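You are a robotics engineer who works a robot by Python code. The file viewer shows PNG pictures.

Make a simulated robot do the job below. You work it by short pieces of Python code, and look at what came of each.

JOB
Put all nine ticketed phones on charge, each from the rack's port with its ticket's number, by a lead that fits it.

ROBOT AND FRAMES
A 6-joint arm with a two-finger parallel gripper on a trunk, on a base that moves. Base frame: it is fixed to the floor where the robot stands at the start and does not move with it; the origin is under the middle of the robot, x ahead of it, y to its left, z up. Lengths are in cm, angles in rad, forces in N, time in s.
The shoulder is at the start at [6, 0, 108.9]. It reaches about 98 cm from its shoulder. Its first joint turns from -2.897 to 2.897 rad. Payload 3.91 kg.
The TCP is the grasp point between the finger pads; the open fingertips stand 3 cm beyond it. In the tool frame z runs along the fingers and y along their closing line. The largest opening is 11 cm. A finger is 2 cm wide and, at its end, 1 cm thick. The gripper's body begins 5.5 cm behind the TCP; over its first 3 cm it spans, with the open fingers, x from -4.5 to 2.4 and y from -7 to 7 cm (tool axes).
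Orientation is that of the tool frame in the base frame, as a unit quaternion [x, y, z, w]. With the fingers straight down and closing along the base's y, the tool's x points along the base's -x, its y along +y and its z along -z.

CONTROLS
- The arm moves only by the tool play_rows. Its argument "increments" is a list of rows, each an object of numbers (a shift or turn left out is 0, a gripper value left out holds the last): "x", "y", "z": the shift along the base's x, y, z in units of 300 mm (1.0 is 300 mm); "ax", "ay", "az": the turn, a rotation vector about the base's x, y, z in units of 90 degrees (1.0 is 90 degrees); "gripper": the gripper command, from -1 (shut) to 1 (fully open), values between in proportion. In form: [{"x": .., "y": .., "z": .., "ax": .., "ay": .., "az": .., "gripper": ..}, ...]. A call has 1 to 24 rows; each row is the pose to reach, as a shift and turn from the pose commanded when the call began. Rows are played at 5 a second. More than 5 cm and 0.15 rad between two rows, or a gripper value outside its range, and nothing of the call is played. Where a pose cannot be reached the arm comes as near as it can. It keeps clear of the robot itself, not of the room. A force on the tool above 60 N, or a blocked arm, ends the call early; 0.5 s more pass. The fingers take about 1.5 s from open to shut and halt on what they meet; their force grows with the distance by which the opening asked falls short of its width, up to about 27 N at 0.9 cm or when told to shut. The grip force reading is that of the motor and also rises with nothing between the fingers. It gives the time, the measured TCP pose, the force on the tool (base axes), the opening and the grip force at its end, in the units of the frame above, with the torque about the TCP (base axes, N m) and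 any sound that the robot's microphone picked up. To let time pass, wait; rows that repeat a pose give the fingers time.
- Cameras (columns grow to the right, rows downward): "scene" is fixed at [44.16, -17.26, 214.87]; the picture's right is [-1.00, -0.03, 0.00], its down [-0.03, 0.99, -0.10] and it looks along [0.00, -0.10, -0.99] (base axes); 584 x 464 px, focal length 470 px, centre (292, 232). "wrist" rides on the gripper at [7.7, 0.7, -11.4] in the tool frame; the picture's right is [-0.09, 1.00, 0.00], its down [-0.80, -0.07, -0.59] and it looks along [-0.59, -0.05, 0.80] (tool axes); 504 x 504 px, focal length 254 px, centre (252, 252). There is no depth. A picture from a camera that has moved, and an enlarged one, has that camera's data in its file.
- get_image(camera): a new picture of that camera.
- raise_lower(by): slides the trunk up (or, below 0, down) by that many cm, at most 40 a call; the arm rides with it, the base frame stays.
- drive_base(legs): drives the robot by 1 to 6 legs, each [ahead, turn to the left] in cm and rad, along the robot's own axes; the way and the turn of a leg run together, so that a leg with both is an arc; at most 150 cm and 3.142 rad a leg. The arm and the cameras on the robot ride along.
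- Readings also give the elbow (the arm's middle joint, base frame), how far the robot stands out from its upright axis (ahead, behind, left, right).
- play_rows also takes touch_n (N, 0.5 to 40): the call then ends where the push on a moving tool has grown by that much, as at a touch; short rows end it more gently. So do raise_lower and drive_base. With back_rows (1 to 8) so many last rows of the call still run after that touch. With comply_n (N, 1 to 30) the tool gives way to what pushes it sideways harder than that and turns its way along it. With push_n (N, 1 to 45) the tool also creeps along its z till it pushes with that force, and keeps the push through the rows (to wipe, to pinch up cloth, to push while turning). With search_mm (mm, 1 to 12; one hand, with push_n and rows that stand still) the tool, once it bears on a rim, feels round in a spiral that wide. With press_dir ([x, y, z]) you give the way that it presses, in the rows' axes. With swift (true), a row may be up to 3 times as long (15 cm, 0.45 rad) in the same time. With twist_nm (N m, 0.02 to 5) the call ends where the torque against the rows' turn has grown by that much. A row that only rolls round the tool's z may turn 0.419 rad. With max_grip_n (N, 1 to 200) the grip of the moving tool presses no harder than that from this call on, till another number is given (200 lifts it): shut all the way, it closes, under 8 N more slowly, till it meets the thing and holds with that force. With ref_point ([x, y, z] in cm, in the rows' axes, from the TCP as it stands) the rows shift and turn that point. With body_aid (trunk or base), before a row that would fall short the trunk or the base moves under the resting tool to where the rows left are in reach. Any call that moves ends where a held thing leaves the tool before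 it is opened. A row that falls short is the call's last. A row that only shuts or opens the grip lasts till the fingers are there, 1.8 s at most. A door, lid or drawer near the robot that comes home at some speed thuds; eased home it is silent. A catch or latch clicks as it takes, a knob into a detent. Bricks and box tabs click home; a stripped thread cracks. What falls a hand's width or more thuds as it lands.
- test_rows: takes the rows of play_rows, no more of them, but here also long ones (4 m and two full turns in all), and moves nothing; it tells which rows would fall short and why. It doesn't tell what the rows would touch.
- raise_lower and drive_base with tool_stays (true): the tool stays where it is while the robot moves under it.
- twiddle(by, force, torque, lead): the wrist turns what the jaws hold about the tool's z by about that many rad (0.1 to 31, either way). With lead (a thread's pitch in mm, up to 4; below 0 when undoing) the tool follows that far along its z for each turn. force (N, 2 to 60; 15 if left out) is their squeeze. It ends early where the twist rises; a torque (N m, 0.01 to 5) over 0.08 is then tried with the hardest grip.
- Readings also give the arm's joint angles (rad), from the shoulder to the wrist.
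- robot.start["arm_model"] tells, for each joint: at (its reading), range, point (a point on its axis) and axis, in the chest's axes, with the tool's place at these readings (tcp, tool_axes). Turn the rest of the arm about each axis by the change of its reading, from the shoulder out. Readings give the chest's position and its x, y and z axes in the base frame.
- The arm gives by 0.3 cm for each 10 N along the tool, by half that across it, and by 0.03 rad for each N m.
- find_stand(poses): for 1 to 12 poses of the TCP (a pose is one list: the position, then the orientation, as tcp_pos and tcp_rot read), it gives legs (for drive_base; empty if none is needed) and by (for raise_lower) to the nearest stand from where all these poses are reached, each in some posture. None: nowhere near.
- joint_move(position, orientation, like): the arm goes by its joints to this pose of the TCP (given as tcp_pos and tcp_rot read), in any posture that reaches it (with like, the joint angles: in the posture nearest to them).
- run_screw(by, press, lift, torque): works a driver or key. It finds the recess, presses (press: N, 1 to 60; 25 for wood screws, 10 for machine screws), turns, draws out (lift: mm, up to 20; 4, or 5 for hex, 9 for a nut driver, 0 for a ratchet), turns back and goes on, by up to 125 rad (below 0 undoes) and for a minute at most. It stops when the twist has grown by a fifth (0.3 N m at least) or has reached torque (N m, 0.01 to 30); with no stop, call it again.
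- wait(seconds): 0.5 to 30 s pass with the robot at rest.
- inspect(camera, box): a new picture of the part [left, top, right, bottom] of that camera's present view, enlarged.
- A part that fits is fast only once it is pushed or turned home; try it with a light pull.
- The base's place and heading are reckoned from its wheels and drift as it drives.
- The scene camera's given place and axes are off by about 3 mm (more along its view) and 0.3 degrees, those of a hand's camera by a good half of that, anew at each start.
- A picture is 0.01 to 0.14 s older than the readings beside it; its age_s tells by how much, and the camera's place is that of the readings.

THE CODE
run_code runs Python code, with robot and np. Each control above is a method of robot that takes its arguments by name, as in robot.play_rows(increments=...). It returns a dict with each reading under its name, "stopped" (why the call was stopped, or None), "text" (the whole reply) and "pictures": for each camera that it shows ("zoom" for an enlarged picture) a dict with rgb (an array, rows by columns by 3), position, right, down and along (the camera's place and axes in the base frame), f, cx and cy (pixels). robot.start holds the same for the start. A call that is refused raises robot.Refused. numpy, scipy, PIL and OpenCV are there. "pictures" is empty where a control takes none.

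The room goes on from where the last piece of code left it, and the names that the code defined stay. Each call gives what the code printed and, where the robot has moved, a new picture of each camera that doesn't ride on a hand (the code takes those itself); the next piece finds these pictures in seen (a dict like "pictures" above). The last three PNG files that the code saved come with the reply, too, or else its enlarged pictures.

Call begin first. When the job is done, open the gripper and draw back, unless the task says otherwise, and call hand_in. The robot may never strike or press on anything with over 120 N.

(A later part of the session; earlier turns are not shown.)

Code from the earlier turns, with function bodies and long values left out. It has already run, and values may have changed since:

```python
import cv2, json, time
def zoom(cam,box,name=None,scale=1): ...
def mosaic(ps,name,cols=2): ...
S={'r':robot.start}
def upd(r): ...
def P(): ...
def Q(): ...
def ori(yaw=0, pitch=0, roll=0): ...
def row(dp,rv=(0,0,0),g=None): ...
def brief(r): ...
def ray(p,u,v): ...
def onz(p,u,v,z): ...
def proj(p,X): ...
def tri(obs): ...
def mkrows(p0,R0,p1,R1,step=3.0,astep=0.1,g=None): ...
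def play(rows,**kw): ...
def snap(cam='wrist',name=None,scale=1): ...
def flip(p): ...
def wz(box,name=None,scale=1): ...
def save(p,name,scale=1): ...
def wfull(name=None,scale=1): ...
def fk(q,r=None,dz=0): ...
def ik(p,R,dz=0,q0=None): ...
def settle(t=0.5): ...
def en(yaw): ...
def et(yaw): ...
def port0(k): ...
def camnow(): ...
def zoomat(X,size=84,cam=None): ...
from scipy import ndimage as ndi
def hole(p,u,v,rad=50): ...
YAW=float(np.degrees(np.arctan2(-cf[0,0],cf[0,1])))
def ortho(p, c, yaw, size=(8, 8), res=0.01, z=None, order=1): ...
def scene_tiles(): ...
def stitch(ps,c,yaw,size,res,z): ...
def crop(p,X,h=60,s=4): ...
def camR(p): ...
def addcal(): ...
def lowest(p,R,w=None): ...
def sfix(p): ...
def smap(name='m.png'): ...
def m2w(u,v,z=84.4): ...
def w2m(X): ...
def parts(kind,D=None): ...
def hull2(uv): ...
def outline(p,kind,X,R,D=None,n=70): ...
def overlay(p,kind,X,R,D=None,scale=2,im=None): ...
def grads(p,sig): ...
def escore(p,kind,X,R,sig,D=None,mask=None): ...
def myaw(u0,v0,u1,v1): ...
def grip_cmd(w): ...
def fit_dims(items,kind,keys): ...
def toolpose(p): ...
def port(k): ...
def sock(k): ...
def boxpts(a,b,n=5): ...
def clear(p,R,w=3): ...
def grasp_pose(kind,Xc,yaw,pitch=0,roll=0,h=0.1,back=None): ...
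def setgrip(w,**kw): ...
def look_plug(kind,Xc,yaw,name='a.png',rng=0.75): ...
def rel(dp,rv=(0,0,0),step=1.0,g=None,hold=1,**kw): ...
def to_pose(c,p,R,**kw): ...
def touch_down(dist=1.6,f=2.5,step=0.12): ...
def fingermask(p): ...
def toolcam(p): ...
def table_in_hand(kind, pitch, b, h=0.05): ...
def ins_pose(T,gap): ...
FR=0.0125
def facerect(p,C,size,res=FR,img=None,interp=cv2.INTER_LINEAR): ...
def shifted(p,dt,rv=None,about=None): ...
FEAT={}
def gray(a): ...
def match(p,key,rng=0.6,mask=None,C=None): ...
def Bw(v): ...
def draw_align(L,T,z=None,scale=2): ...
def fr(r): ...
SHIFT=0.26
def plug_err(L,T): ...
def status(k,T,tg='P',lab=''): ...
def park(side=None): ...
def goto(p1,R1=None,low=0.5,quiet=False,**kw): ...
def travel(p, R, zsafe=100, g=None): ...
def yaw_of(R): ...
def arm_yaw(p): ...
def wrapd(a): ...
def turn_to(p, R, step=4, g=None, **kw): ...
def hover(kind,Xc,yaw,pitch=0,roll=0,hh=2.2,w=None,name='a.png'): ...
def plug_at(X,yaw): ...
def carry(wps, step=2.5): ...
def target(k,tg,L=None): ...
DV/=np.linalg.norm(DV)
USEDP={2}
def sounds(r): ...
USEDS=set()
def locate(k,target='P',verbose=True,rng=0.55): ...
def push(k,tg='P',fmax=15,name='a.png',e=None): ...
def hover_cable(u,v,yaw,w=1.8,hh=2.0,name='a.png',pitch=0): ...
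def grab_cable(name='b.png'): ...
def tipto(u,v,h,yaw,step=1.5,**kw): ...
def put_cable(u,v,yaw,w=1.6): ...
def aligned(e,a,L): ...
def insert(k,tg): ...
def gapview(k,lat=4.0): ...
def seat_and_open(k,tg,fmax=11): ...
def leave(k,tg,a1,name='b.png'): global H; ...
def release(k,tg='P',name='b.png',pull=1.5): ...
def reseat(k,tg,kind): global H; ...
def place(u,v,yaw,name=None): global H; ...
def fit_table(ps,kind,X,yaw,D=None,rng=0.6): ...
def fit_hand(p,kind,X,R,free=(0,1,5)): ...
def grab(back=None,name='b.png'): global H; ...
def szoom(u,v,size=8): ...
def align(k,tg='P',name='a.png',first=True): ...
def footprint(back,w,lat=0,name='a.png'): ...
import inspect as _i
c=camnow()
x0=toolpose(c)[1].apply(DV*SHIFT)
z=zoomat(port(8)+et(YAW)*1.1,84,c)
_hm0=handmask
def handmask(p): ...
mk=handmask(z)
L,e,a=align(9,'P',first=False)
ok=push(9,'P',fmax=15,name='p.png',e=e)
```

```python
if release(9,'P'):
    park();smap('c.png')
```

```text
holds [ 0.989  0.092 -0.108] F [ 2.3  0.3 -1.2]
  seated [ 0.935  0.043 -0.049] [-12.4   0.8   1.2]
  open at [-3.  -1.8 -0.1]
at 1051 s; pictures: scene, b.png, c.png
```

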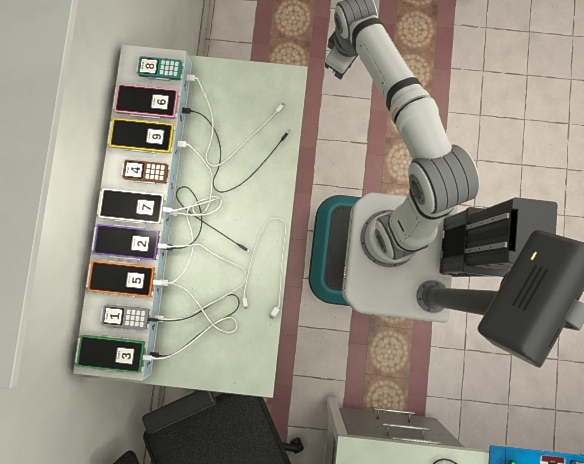

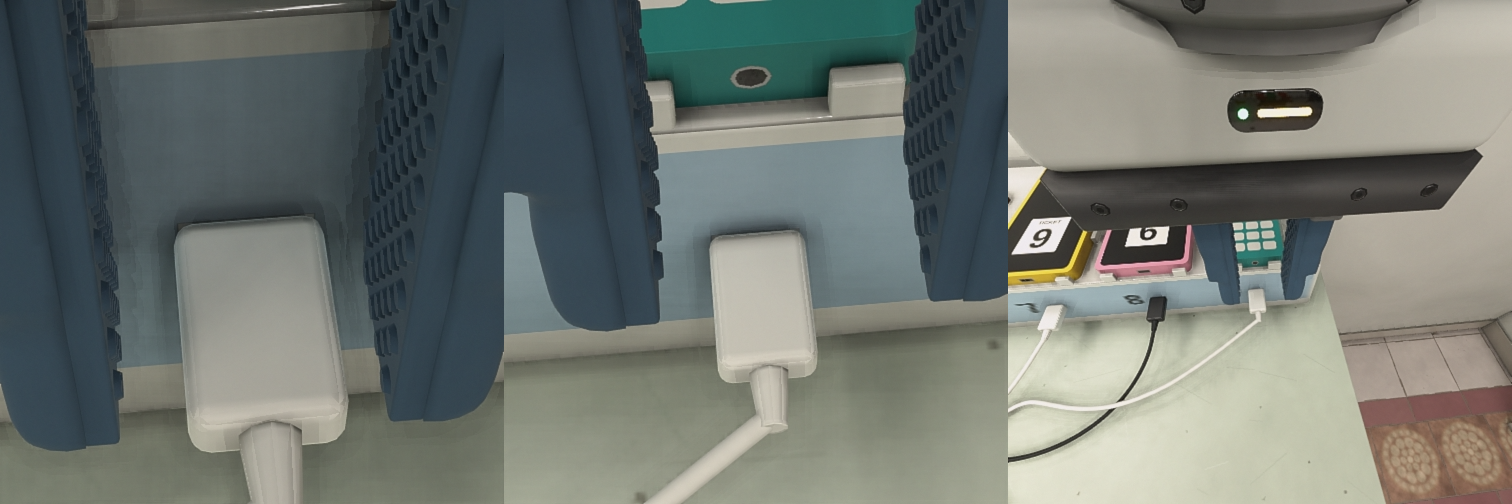

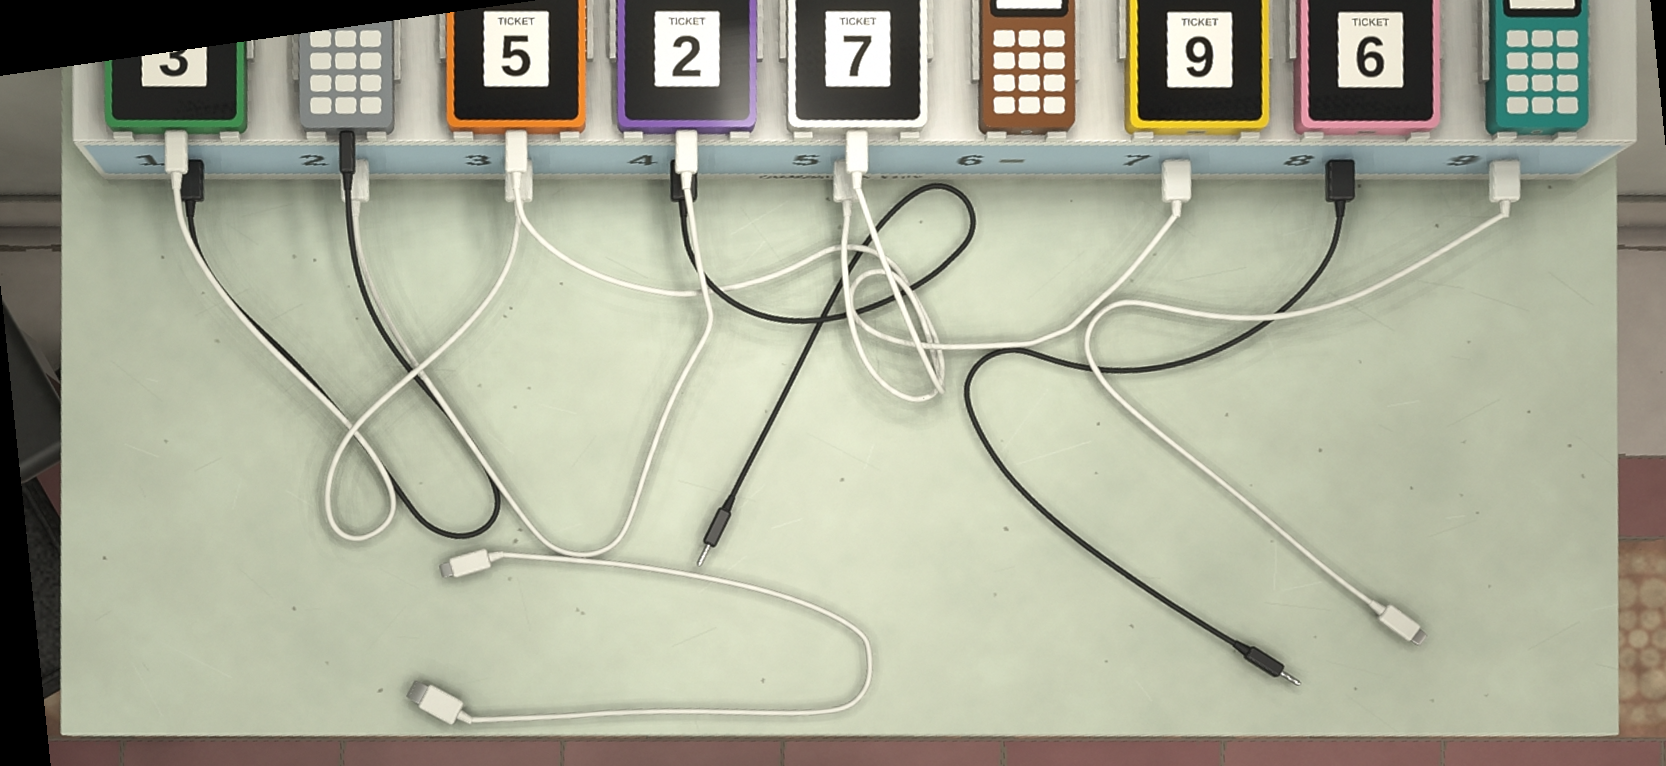

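```python
hover('C',m2w(1399,622),myaw(1383,609,1423,638))
```

```text
clear (17.04, 24.02) j7 -82
fit [ 50.09 -65.78  84.31] -130.5 score 3.99 shift [-0.09  0.03]
at 1056 s; pictures: scene, a.png
```

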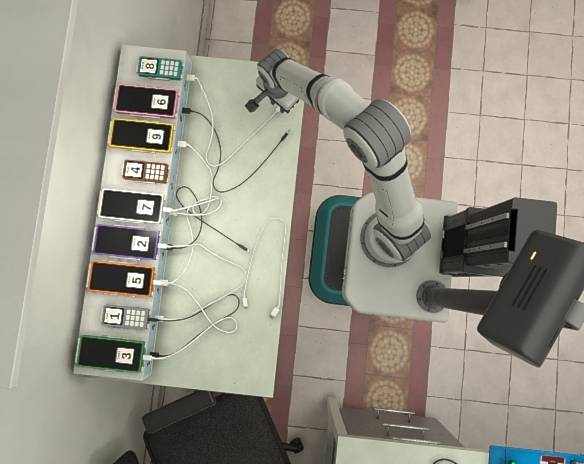

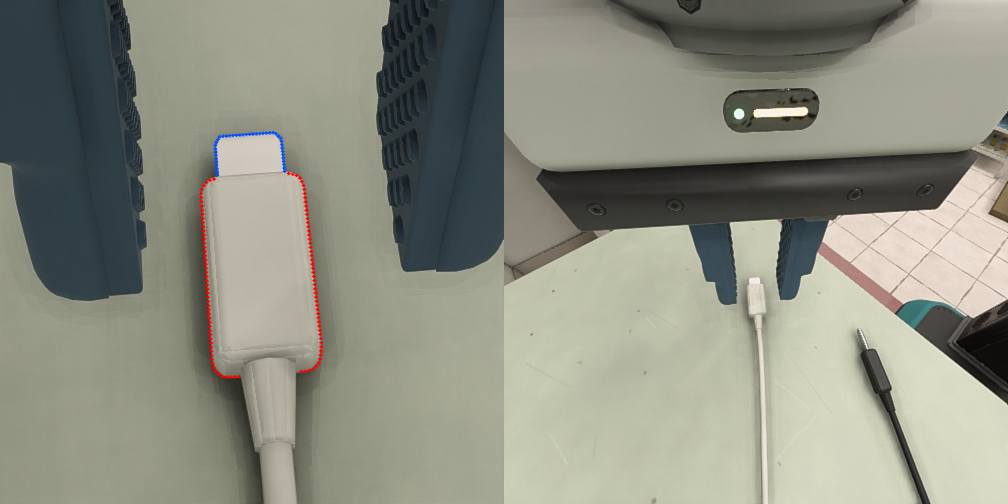

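```python
if grab(back=1.4):
    if carry([(1390,560,7,-100),(1320,420,10,-40),(1220,310,11,0),(1167,265,11,YAW)]):
        insert(7,'S')
```

```text
touch t=1059.9 p=[50.18, -65.71, 86.9] F=[-0.2, 1.1, 1.1] T=[0.01, -0.01, -0.02] w=2.50 gf=0.1 stop=stopped in row 9: the force on the tool changed by as much as was asked; the commanded pose now lies on the row's line, as far along as the tool got
grip t=1061.6 p=[50.27, -65.68, 86.97] F=[0.9, -0.3, 0.4] T=[0.0, 0.04, 0.0] w=1.13 gf=27.0 stop=None
in hand [-1.422 -0.051  2.74 ] [-0.058 -0.006] 3.47
  at (1390, 560, 7, -100) F [1.0, -0.1, 1.0] w 1.13 
  at (1320, 420, 10, -40) F [0.3, -0.1, 0.5] w 1.14 
  at (1220, 310, 11, 0) F [-0.2, -0.3, 0.9] w 1.14 
  at (1167, 265, 11, -4.2435997738601605) F [-0.7, -0.7, -0.3] w 1.13 
 feats [('D6', 0.98), ('P6', 0.9), ('S6', 0.95), ('S7', 0.95), ('D8', 0.97), ('S8', 0.99), ('D9', 0.98)] res [-0.8  0.7  3.  -1.1 -1.1  0.4  0.2 -0.2 -1.2  0.6  0.7 -0.6  0.4  0.1] corr [-0.24 -0.05  0.14] [-0.11  0.02 -0.02]
   [-1.56  -0.144  0.19 ] [-0.45  0.16 -0.24] F [-0.1 -0.2 -0.2] 7
   [-0.406 -0.024  0.078] [-0.41  0.21 -0.21] F [0.1 0.4 0.3] 7
   [-0.407 -0.026  0.083] [-0.41  0.21 -0.21] F [-0.  -0.3 -0.2] 7
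   [-0.39  -0.012 -0.052] [-0.49  0.17 -0.25] F [ 0.4  0.  -0. ] 6
   [-0.389 -0.011 -0.053] [-0.49  0.17 -0.25] F [-0.  -0.4 -0.3] 6
   [-0.369 -0.01   0.013] [-0.49  0.18 -0.25] F [ 0.1 -0.2  0.2] 6
 push [ 0.113 -0.044  0.106] [-0.48  0.34 -0.26] F [-3.   0.1  0.9] 5
 push [ 0.255 -0.018  0.109] [-0.5   0.65 -0.31] F [-6.5 -0.5  0.6] 6
 push [ 0.361 -0.016  0.105] [-0.44  0.77 -0.28] F [-10.   -0.3   2.1] 5
   >> heard: snap
 push [ 0.629 -0.02   0.101] [-0.31  0.71 -0.23] F [-8.   0.6  0.5] 6
 push [ 0.701 -0.015  0.097] [-0.31  1.07 -0.24] F [-15.2  -0.7   3. ] 6
home 0.7
holds [ 0.612 -0.022  0.107] F [4.3 0.8 0.2]
  seated [ 0.699 -0.035  0.097] [-11.1  -0.7   1.4]
  open at [-3.8 -0.4  0.9]
at 1109 s; pictures: scene, a.png, b.png, c.png
```

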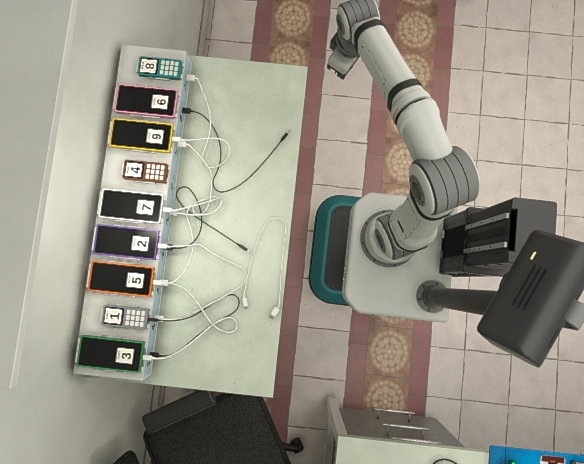

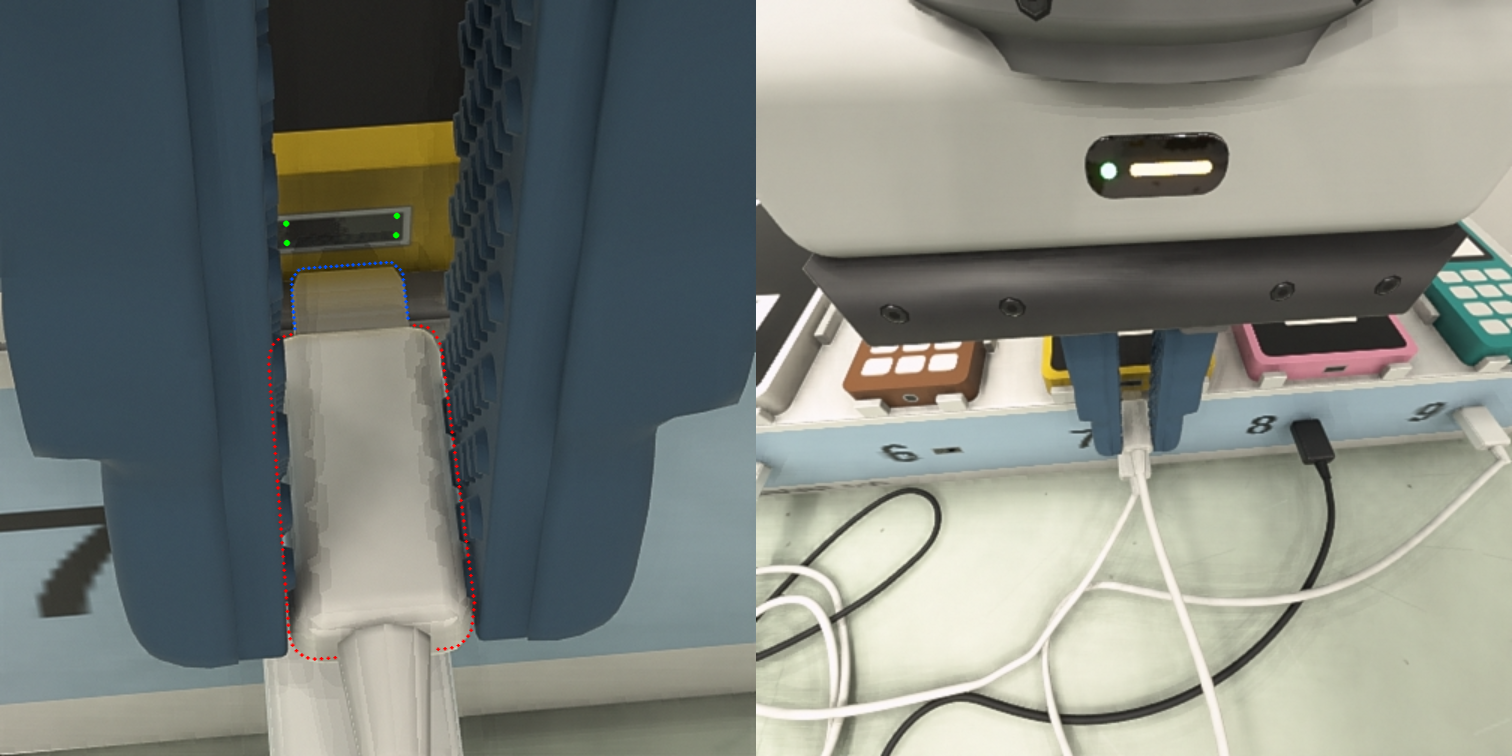

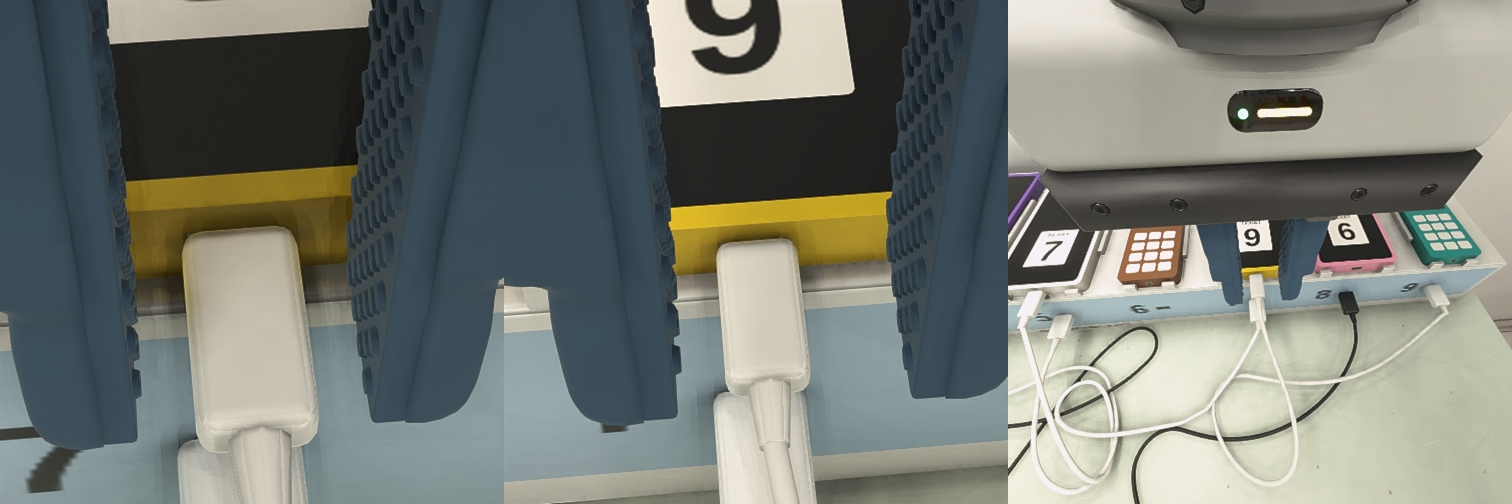

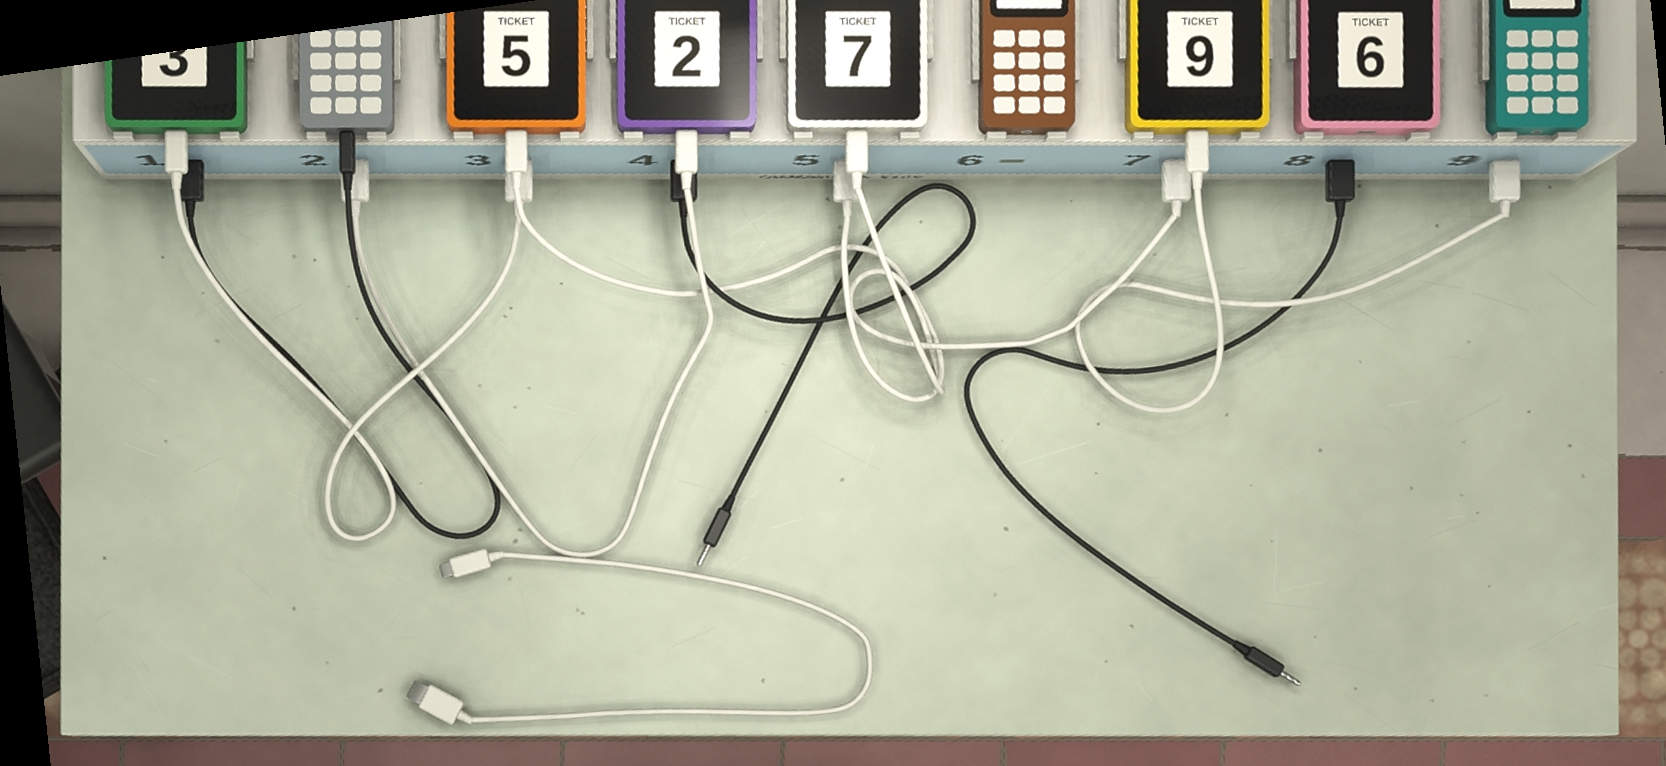

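```python
hover('P',m2w(1264,661),myaw(1248,650,1299,684))
```

```text
clear (19.22, 26.23) j7 -86
fit [ 48.46 -57.47  84.4 ] -126.1 score 3.54 shift [0.   0.08]
at 1114 s; pictures: scene, a.png
```

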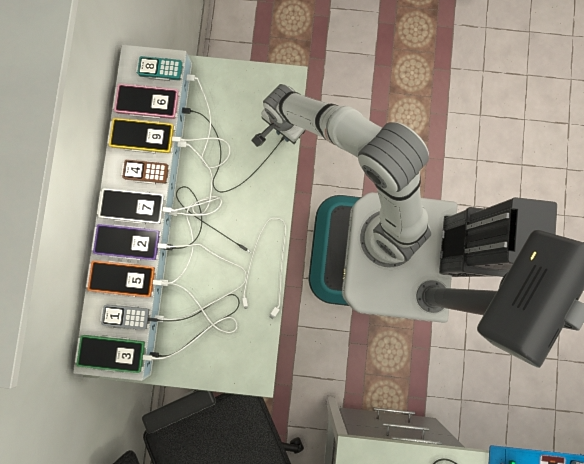

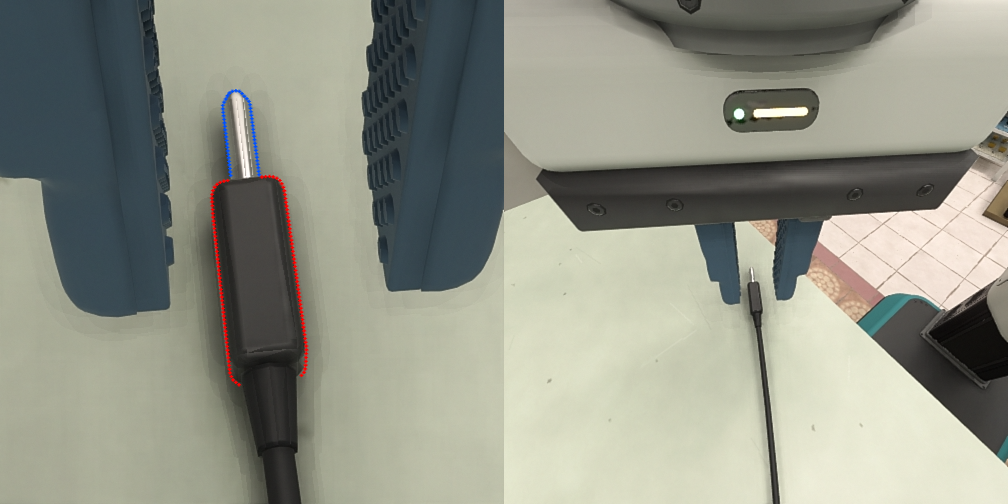

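```python
if grab(back=1.6):
    if carry([(1340,560,6,-100),(1420,390,10,-50),(1487,275,11,YAW)]):
        L,e,a=align(9,'S')
```

```text
touch t=1117.2 p=[48.76, -57.21, 87.11] F=[-0.4, -0.3, 1.0] T=[-0.01, 0.02, -0.03] w=2.04 gf=0.1 stop=stopped in row 8: the force on the tool changed by as much as was asked; the commanded pose now lies on the row's line, as far along as the tool got
grip t=1118.9 p=[48.8, -57.2, 87.15] F=[-0.5, 0.8, 0.5] T=[-0.03, 0.0, 0.01] w=0.79 gf=27.3 stop=None
in hand [-1.733 -0.04   2.65 ] [0.053 0.005] 3.12
  at (1340, 560, 6, -100) F [-1.0, -0.6, -0.5] w 0.79 
  at (1420, 390, 10, -50) F [0.0, 0.5, 0.7] w 0.79 
  at (1487, 275, 11, -4.2435997738601605) F [-0.4, 0.4, -0.1] w 0.79 
 feats [('D8', 0.99), ('S8', 1.0)] res [ 0.3  0.6 -0.3 -0.5] corr [-0.05  0.05  0.05] [-0.01  0.04  0.06]
   [-1.463  0.042  0.086] [ 0.    0.07 -0.15] F [ 0.2 -0.  -0.2] 2
   [-0.478 -0.093  0.067] [ 0.1   0.03 -0.16] F [-0.2 -0.2 -0.1] 4
   [-0.356 -0.081  0.035] [ 0.04  0.08 -0.17] F [-0.1 -0.   0.2] 4
   [-0.457  0.027 -0.018] [ 0.06  0.05 -0.14] F [ 0.4 -0.2 -0.1] 3
at 1131 s; pictures: scene, b.png, a.png
```

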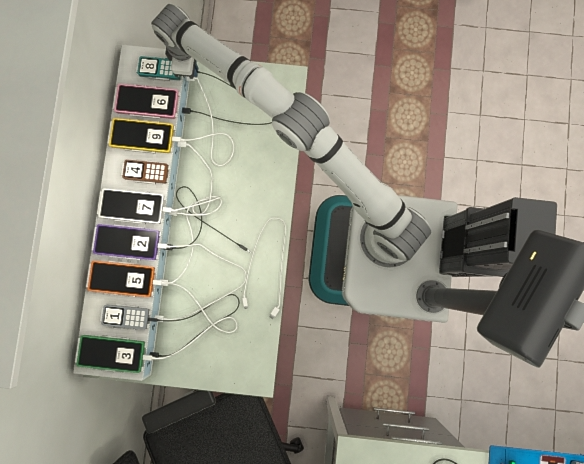

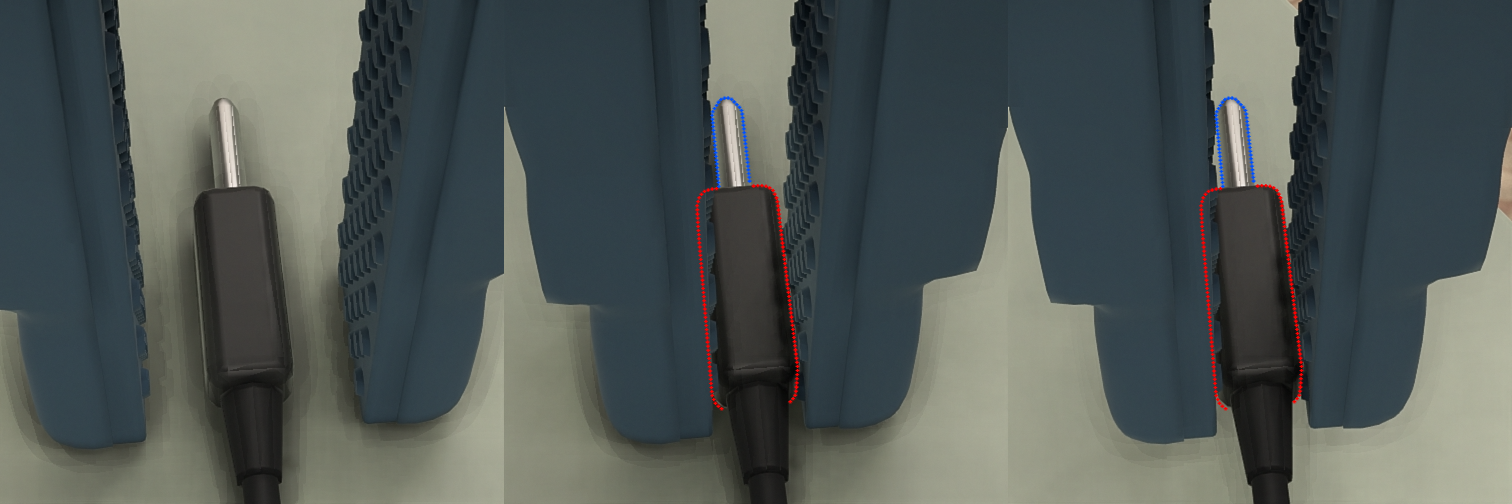

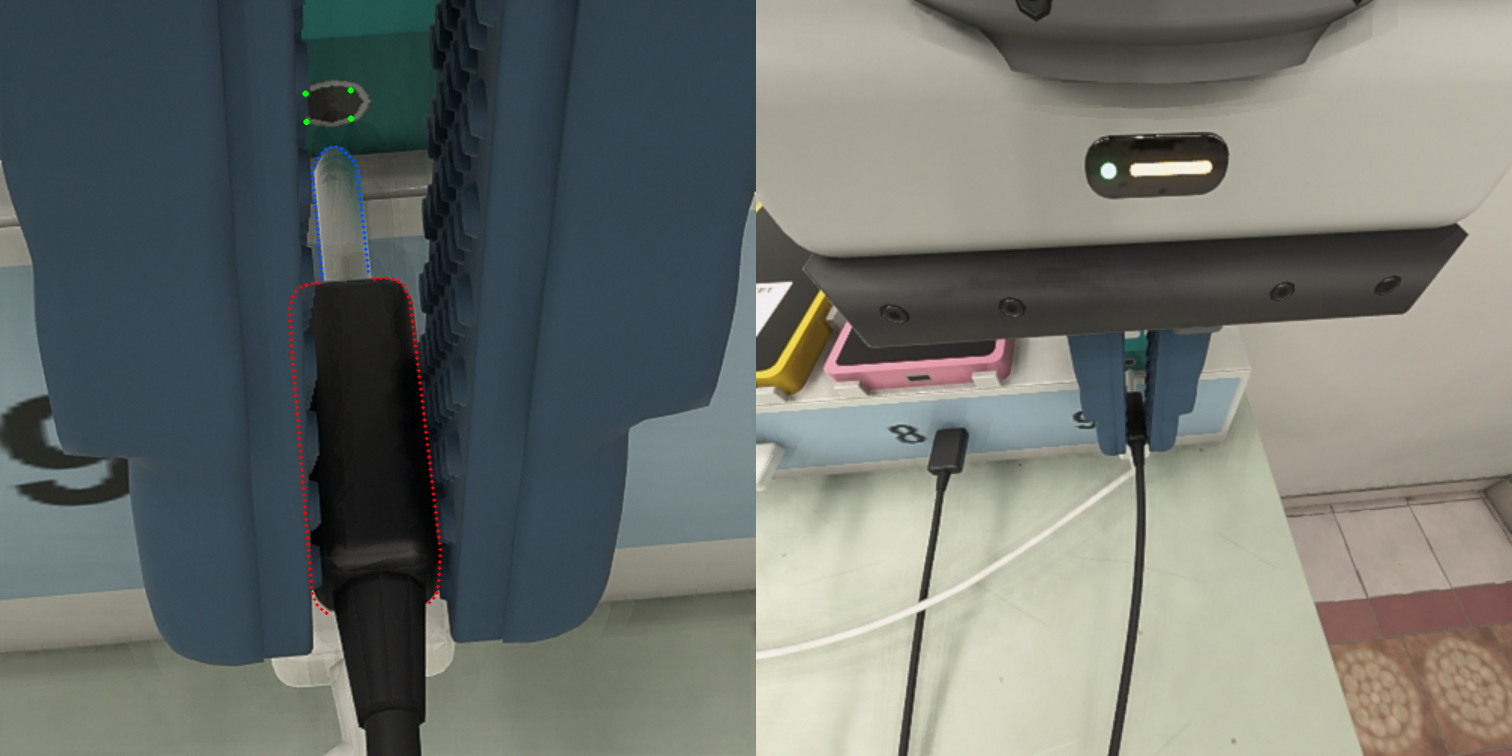

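```python
USEDS.add(9)
ok=push(9,'S',fmax=13,name='p.png',e=e);print(ok)
if ok and release(9,'S'):
    park();smap('c.png')
```

```text
push [0.265 0.061 0.   ] [ 0.07 -0.04 -0.22] F [-0.8 -1.1  1.4] 3
 push [ 0.525 -0.023  0.007] [ 0.12  0.22 -0.17] F [-4.   0.4 -0.1] 3
 push [ 0.818  0.026 -0.003] [ 0.13  0.3  -0.17] F [-4.   0.5 -0.3] 3
 push [0.915 0.014 0.007] [ 0.11  0.4  -0.24] F [-6.8  0.8  0.5] 3
 push [1.272 0.022 0.   ] [ 0.11  0.52 -0.23] F [-8.   0.6 -0. ] 3
   >> heard: snap
 push [1.436 0.031 0.006] [ 0.06  0.6  -0.28] F [-11.5   0.6  -0.4] 3
 push [1.447 0.016 0.003] [ 0.17  0.96 -0.22] F [-16.4   1.1   0.3] 3
home 1.45
True
holds [1.355 0.023 0.018] F [2.9 0.7 0.3]
  seated [ 1.442 -0.007  0.021] [-13.9   0.7  -0.2]
  open at [-3.8  0.6 -0.5]
at 1166 s; pictures: scene, p.png, b.png, c.png
```

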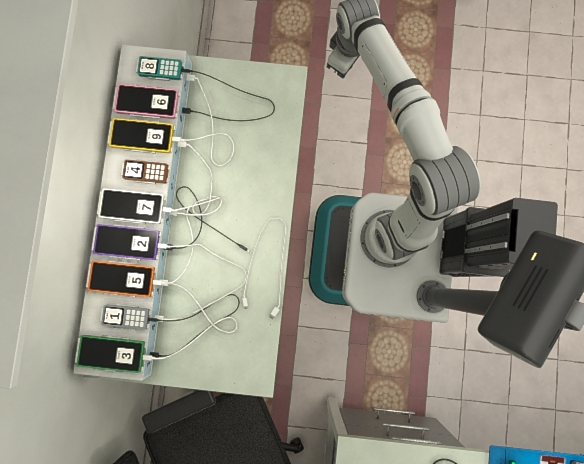

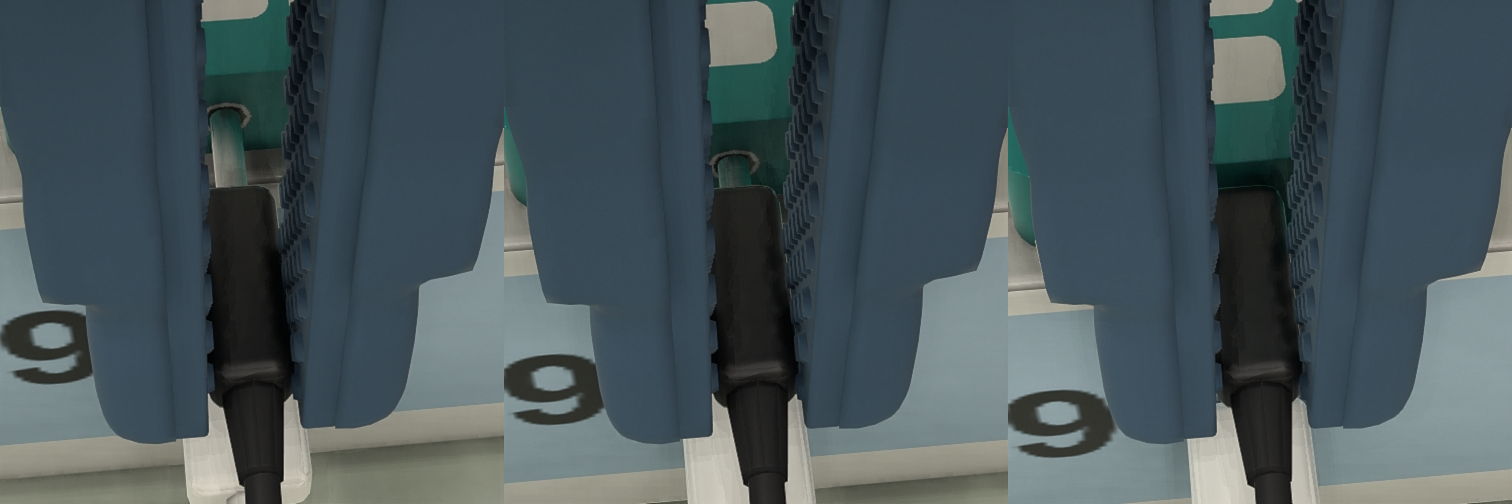

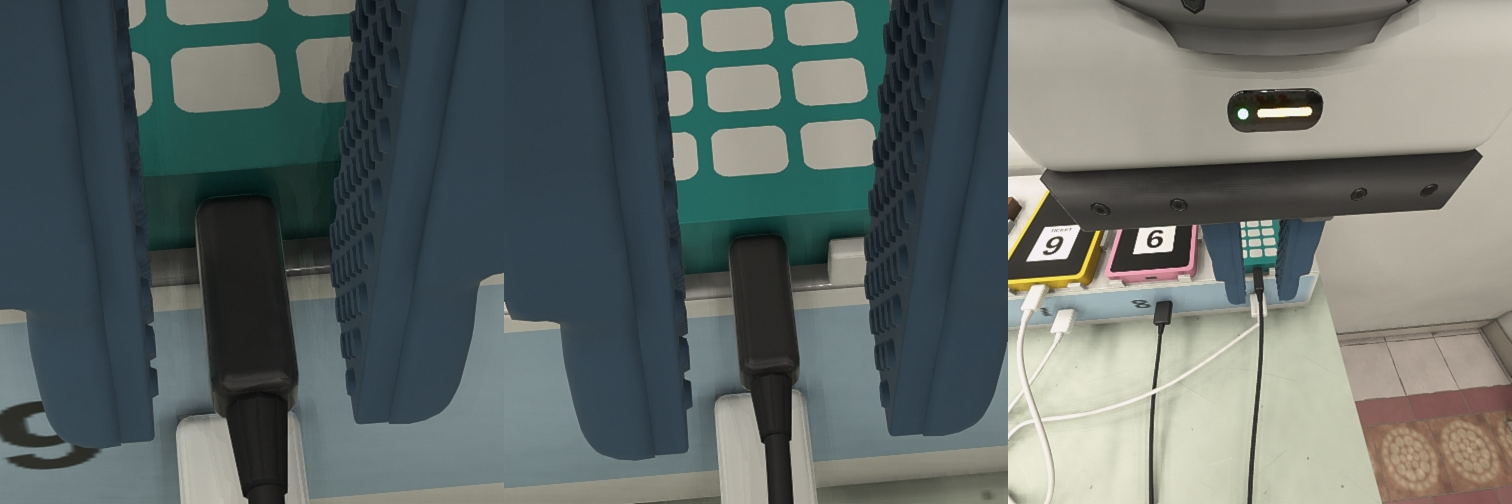

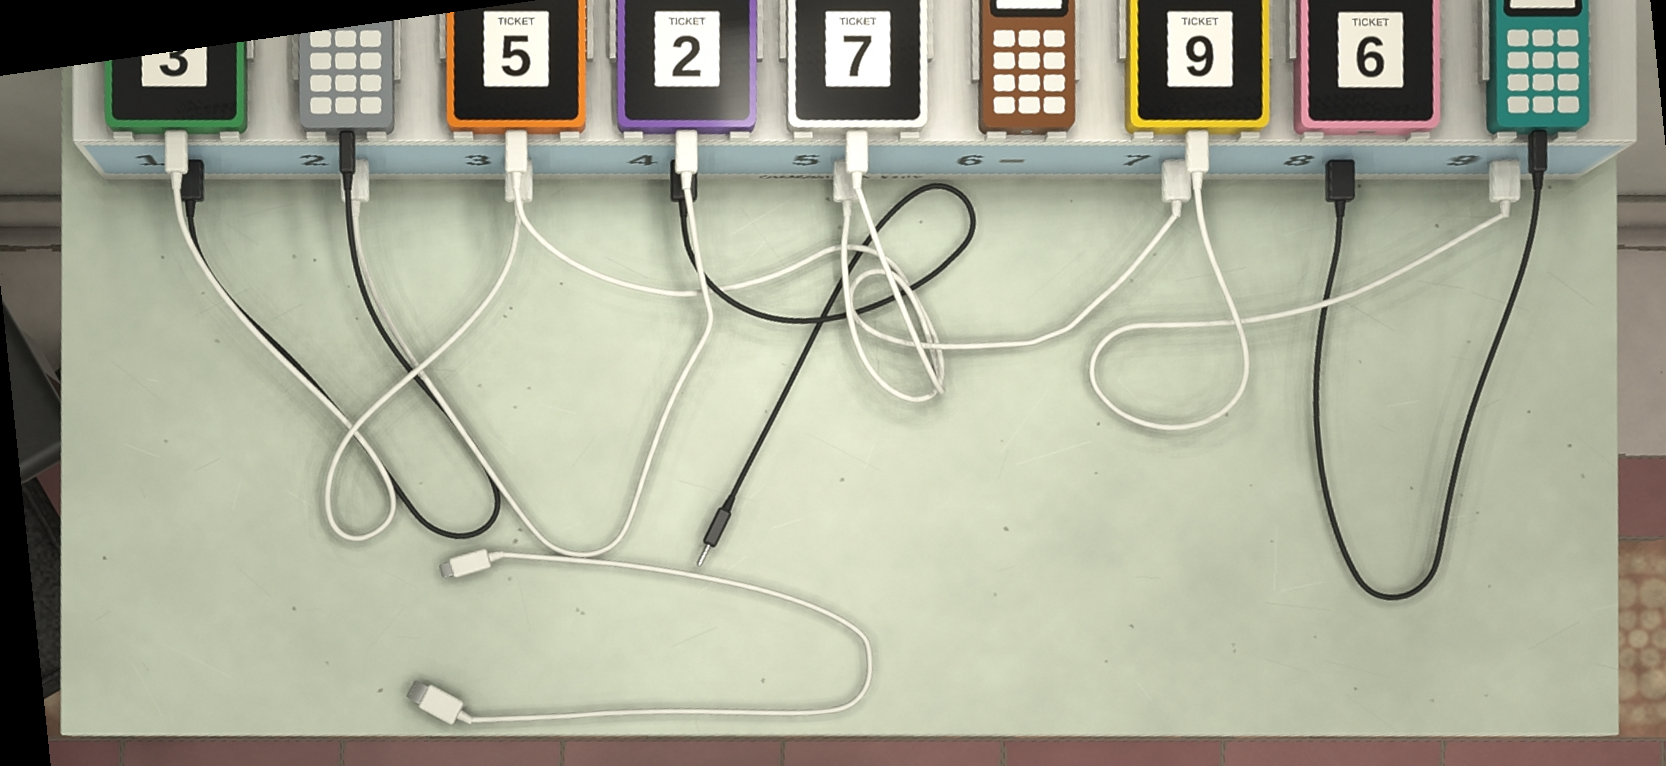

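```python
hover('C',m2w(470,563),myaw(490,558,441,571),w=2.2)
footprint(1.45,1.9,lat=0.15)
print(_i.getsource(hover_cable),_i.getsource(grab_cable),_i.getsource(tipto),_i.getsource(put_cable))
```

```text
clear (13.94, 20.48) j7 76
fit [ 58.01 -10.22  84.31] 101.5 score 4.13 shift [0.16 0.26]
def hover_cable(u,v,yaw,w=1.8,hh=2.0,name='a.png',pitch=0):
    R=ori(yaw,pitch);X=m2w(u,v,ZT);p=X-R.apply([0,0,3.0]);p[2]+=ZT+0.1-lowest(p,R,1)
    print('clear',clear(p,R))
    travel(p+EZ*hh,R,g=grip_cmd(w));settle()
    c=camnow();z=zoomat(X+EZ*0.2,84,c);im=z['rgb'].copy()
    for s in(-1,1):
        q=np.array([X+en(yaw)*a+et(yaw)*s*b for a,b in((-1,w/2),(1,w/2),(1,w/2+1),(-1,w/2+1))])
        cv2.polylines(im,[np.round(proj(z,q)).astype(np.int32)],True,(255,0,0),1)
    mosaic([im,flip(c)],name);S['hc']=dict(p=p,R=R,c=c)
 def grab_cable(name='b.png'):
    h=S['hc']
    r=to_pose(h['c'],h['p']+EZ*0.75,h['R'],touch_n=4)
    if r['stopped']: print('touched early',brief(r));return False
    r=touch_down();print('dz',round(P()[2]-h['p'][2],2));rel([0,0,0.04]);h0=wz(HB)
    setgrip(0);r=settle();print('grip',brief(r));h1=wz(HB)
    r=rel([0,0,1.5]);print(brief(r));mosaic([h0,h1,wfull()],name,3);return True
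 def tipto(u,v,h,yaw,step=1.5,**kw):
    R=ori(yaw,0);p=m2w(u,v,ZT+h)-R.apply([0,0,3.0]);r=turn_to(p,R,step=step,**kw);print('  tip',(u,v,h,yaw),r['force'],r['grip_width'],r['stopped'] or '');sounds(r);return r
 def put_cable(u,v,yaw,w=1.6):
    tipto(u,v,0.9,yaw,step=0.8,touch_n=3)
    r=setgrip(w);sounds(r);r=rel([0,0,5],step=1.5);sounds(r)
at 1172 s; pictures: scene, a.png
```

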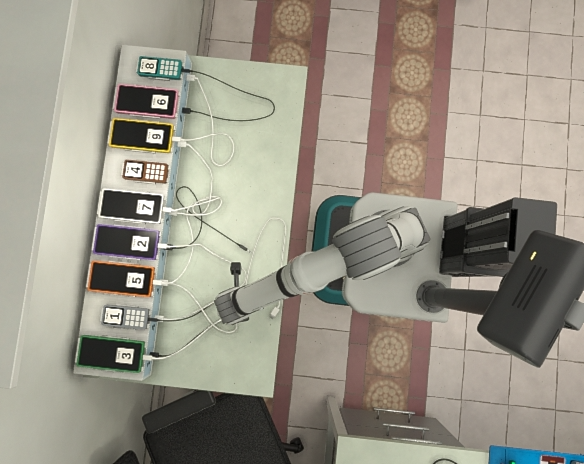

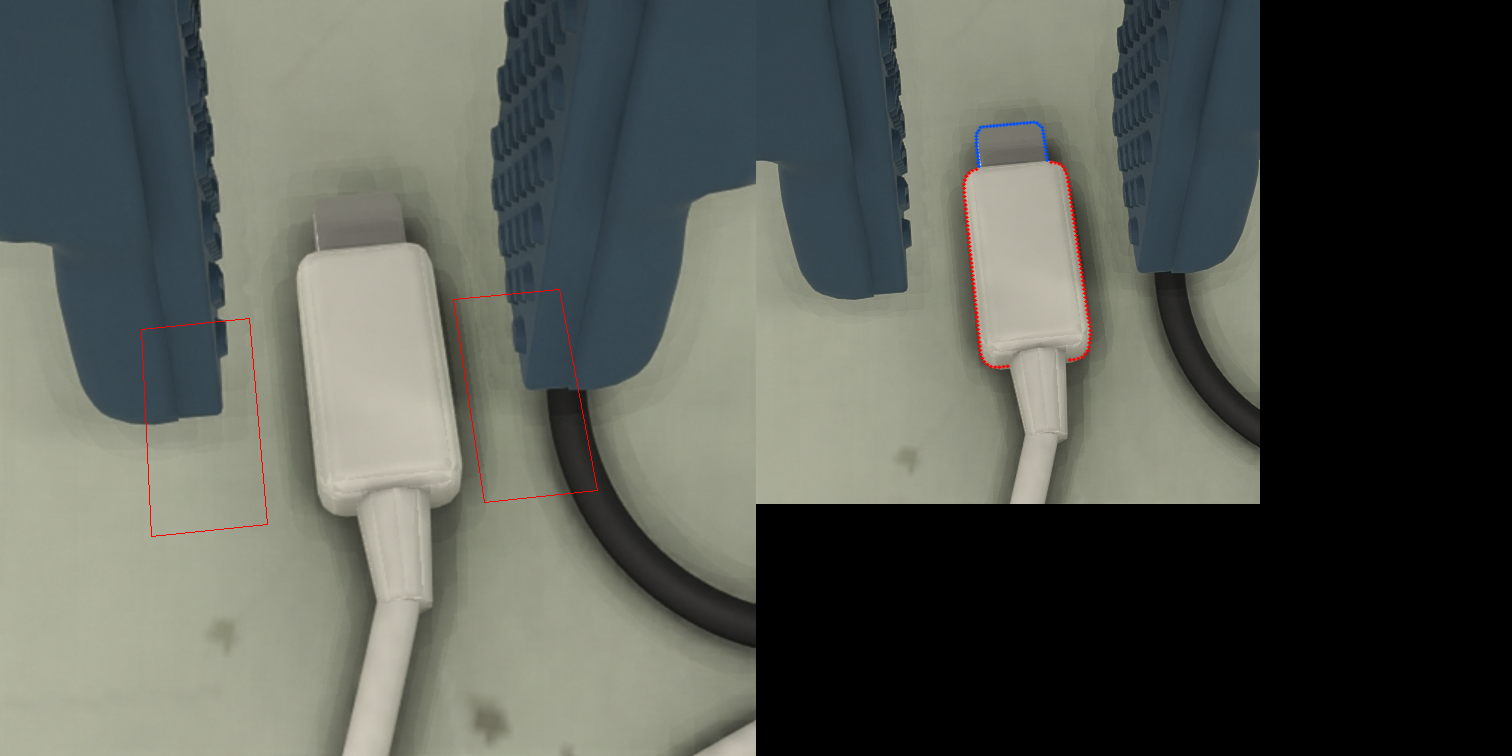

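```python
h=S['hov'];Xb=h['Xc']-en(h['yaw'])*2.9+et(h['yaw'])*0.15;print(w2m(Xb))
u,v=w2m(Xb)[:2]
hover_cable(u,v,90,w=1.2)
```

```text
(np.float64(512.635756440866), np.float64(549.8431771355408))
clear (13.86, 19.85)
at 1176 s; pictures: scene, a.png
```

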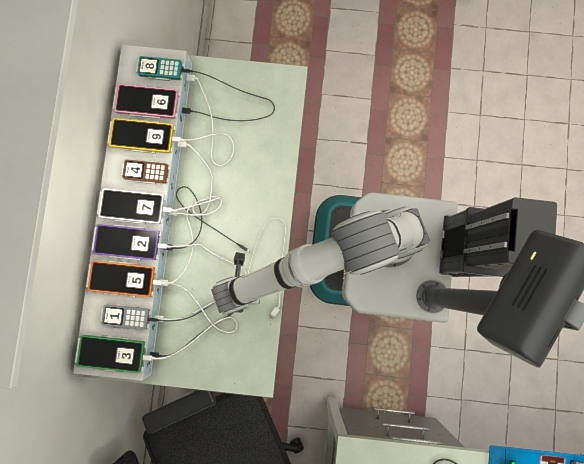

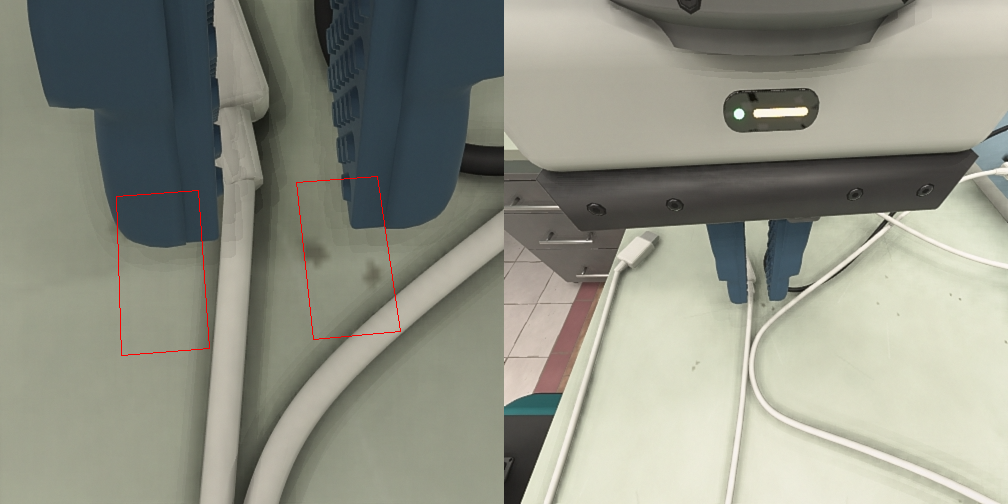

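```python
hover_cable(u-11,v+5,93,w=1.2)
```

```text
clear (13.94, 20.11)
at 1178 s; pictures: scene, a.png
```

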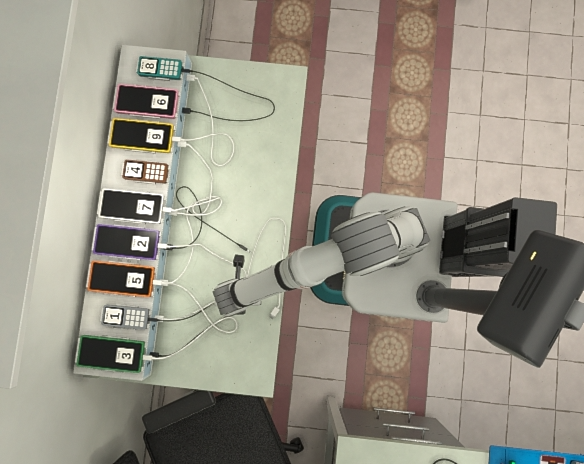

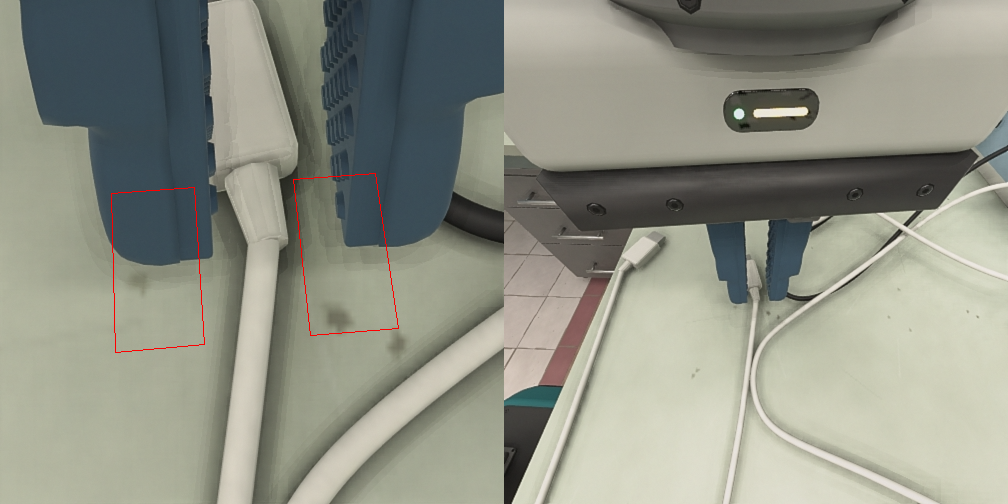

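```python
S['hc']['p']=S['hc']['p']-en(93)*0.15
if grab_cable():
    tipto(520,615,1.6,90)
    put_cable(525,620,90,w=1.8)
    hover('C',m2w(490,626),98)
```

```text
touch t=1179.5 p=[58.26, -12.54, 87.69] F=[-1.2, -0.7, 0.2] T=[0.02, 0.03, 0.0] w=1.20 gf=0.1 stop=stopped in row 3: the force on the tool changed by as much as was asked; the commanded pose now lies on the row's line, as far along as the tool got
dz 0.59
grip t=1181.2 p=[58.18, -12.7, 87.68] F=[0.1, 0.9, -0.2] T=[-0.04, -0.03, 0.0] w=0.00 gf=21.2 stop=None
t=1182.1 p=[58.3, -12.57, 89.22] F=[0.7, -0.4, 0.2] T=[-0.02, 0.03, 0.02] w=0.00 gf=21.7 stop=None
  tip (520, 615, 1.6, 90) [-0.7, 1.0, 0.4] 0.0 
  tip (525, 620, 0.9, 90) [0.0, 0.6, -0.9] 0.0 
clear (17.8, 24.29) j7 72
fit [ 54.75 -10.4   84.31] 98.3 score 1.91 shift [0.77 1.  ]
at 1188 s; pictures: scene, b.png, a.png
```

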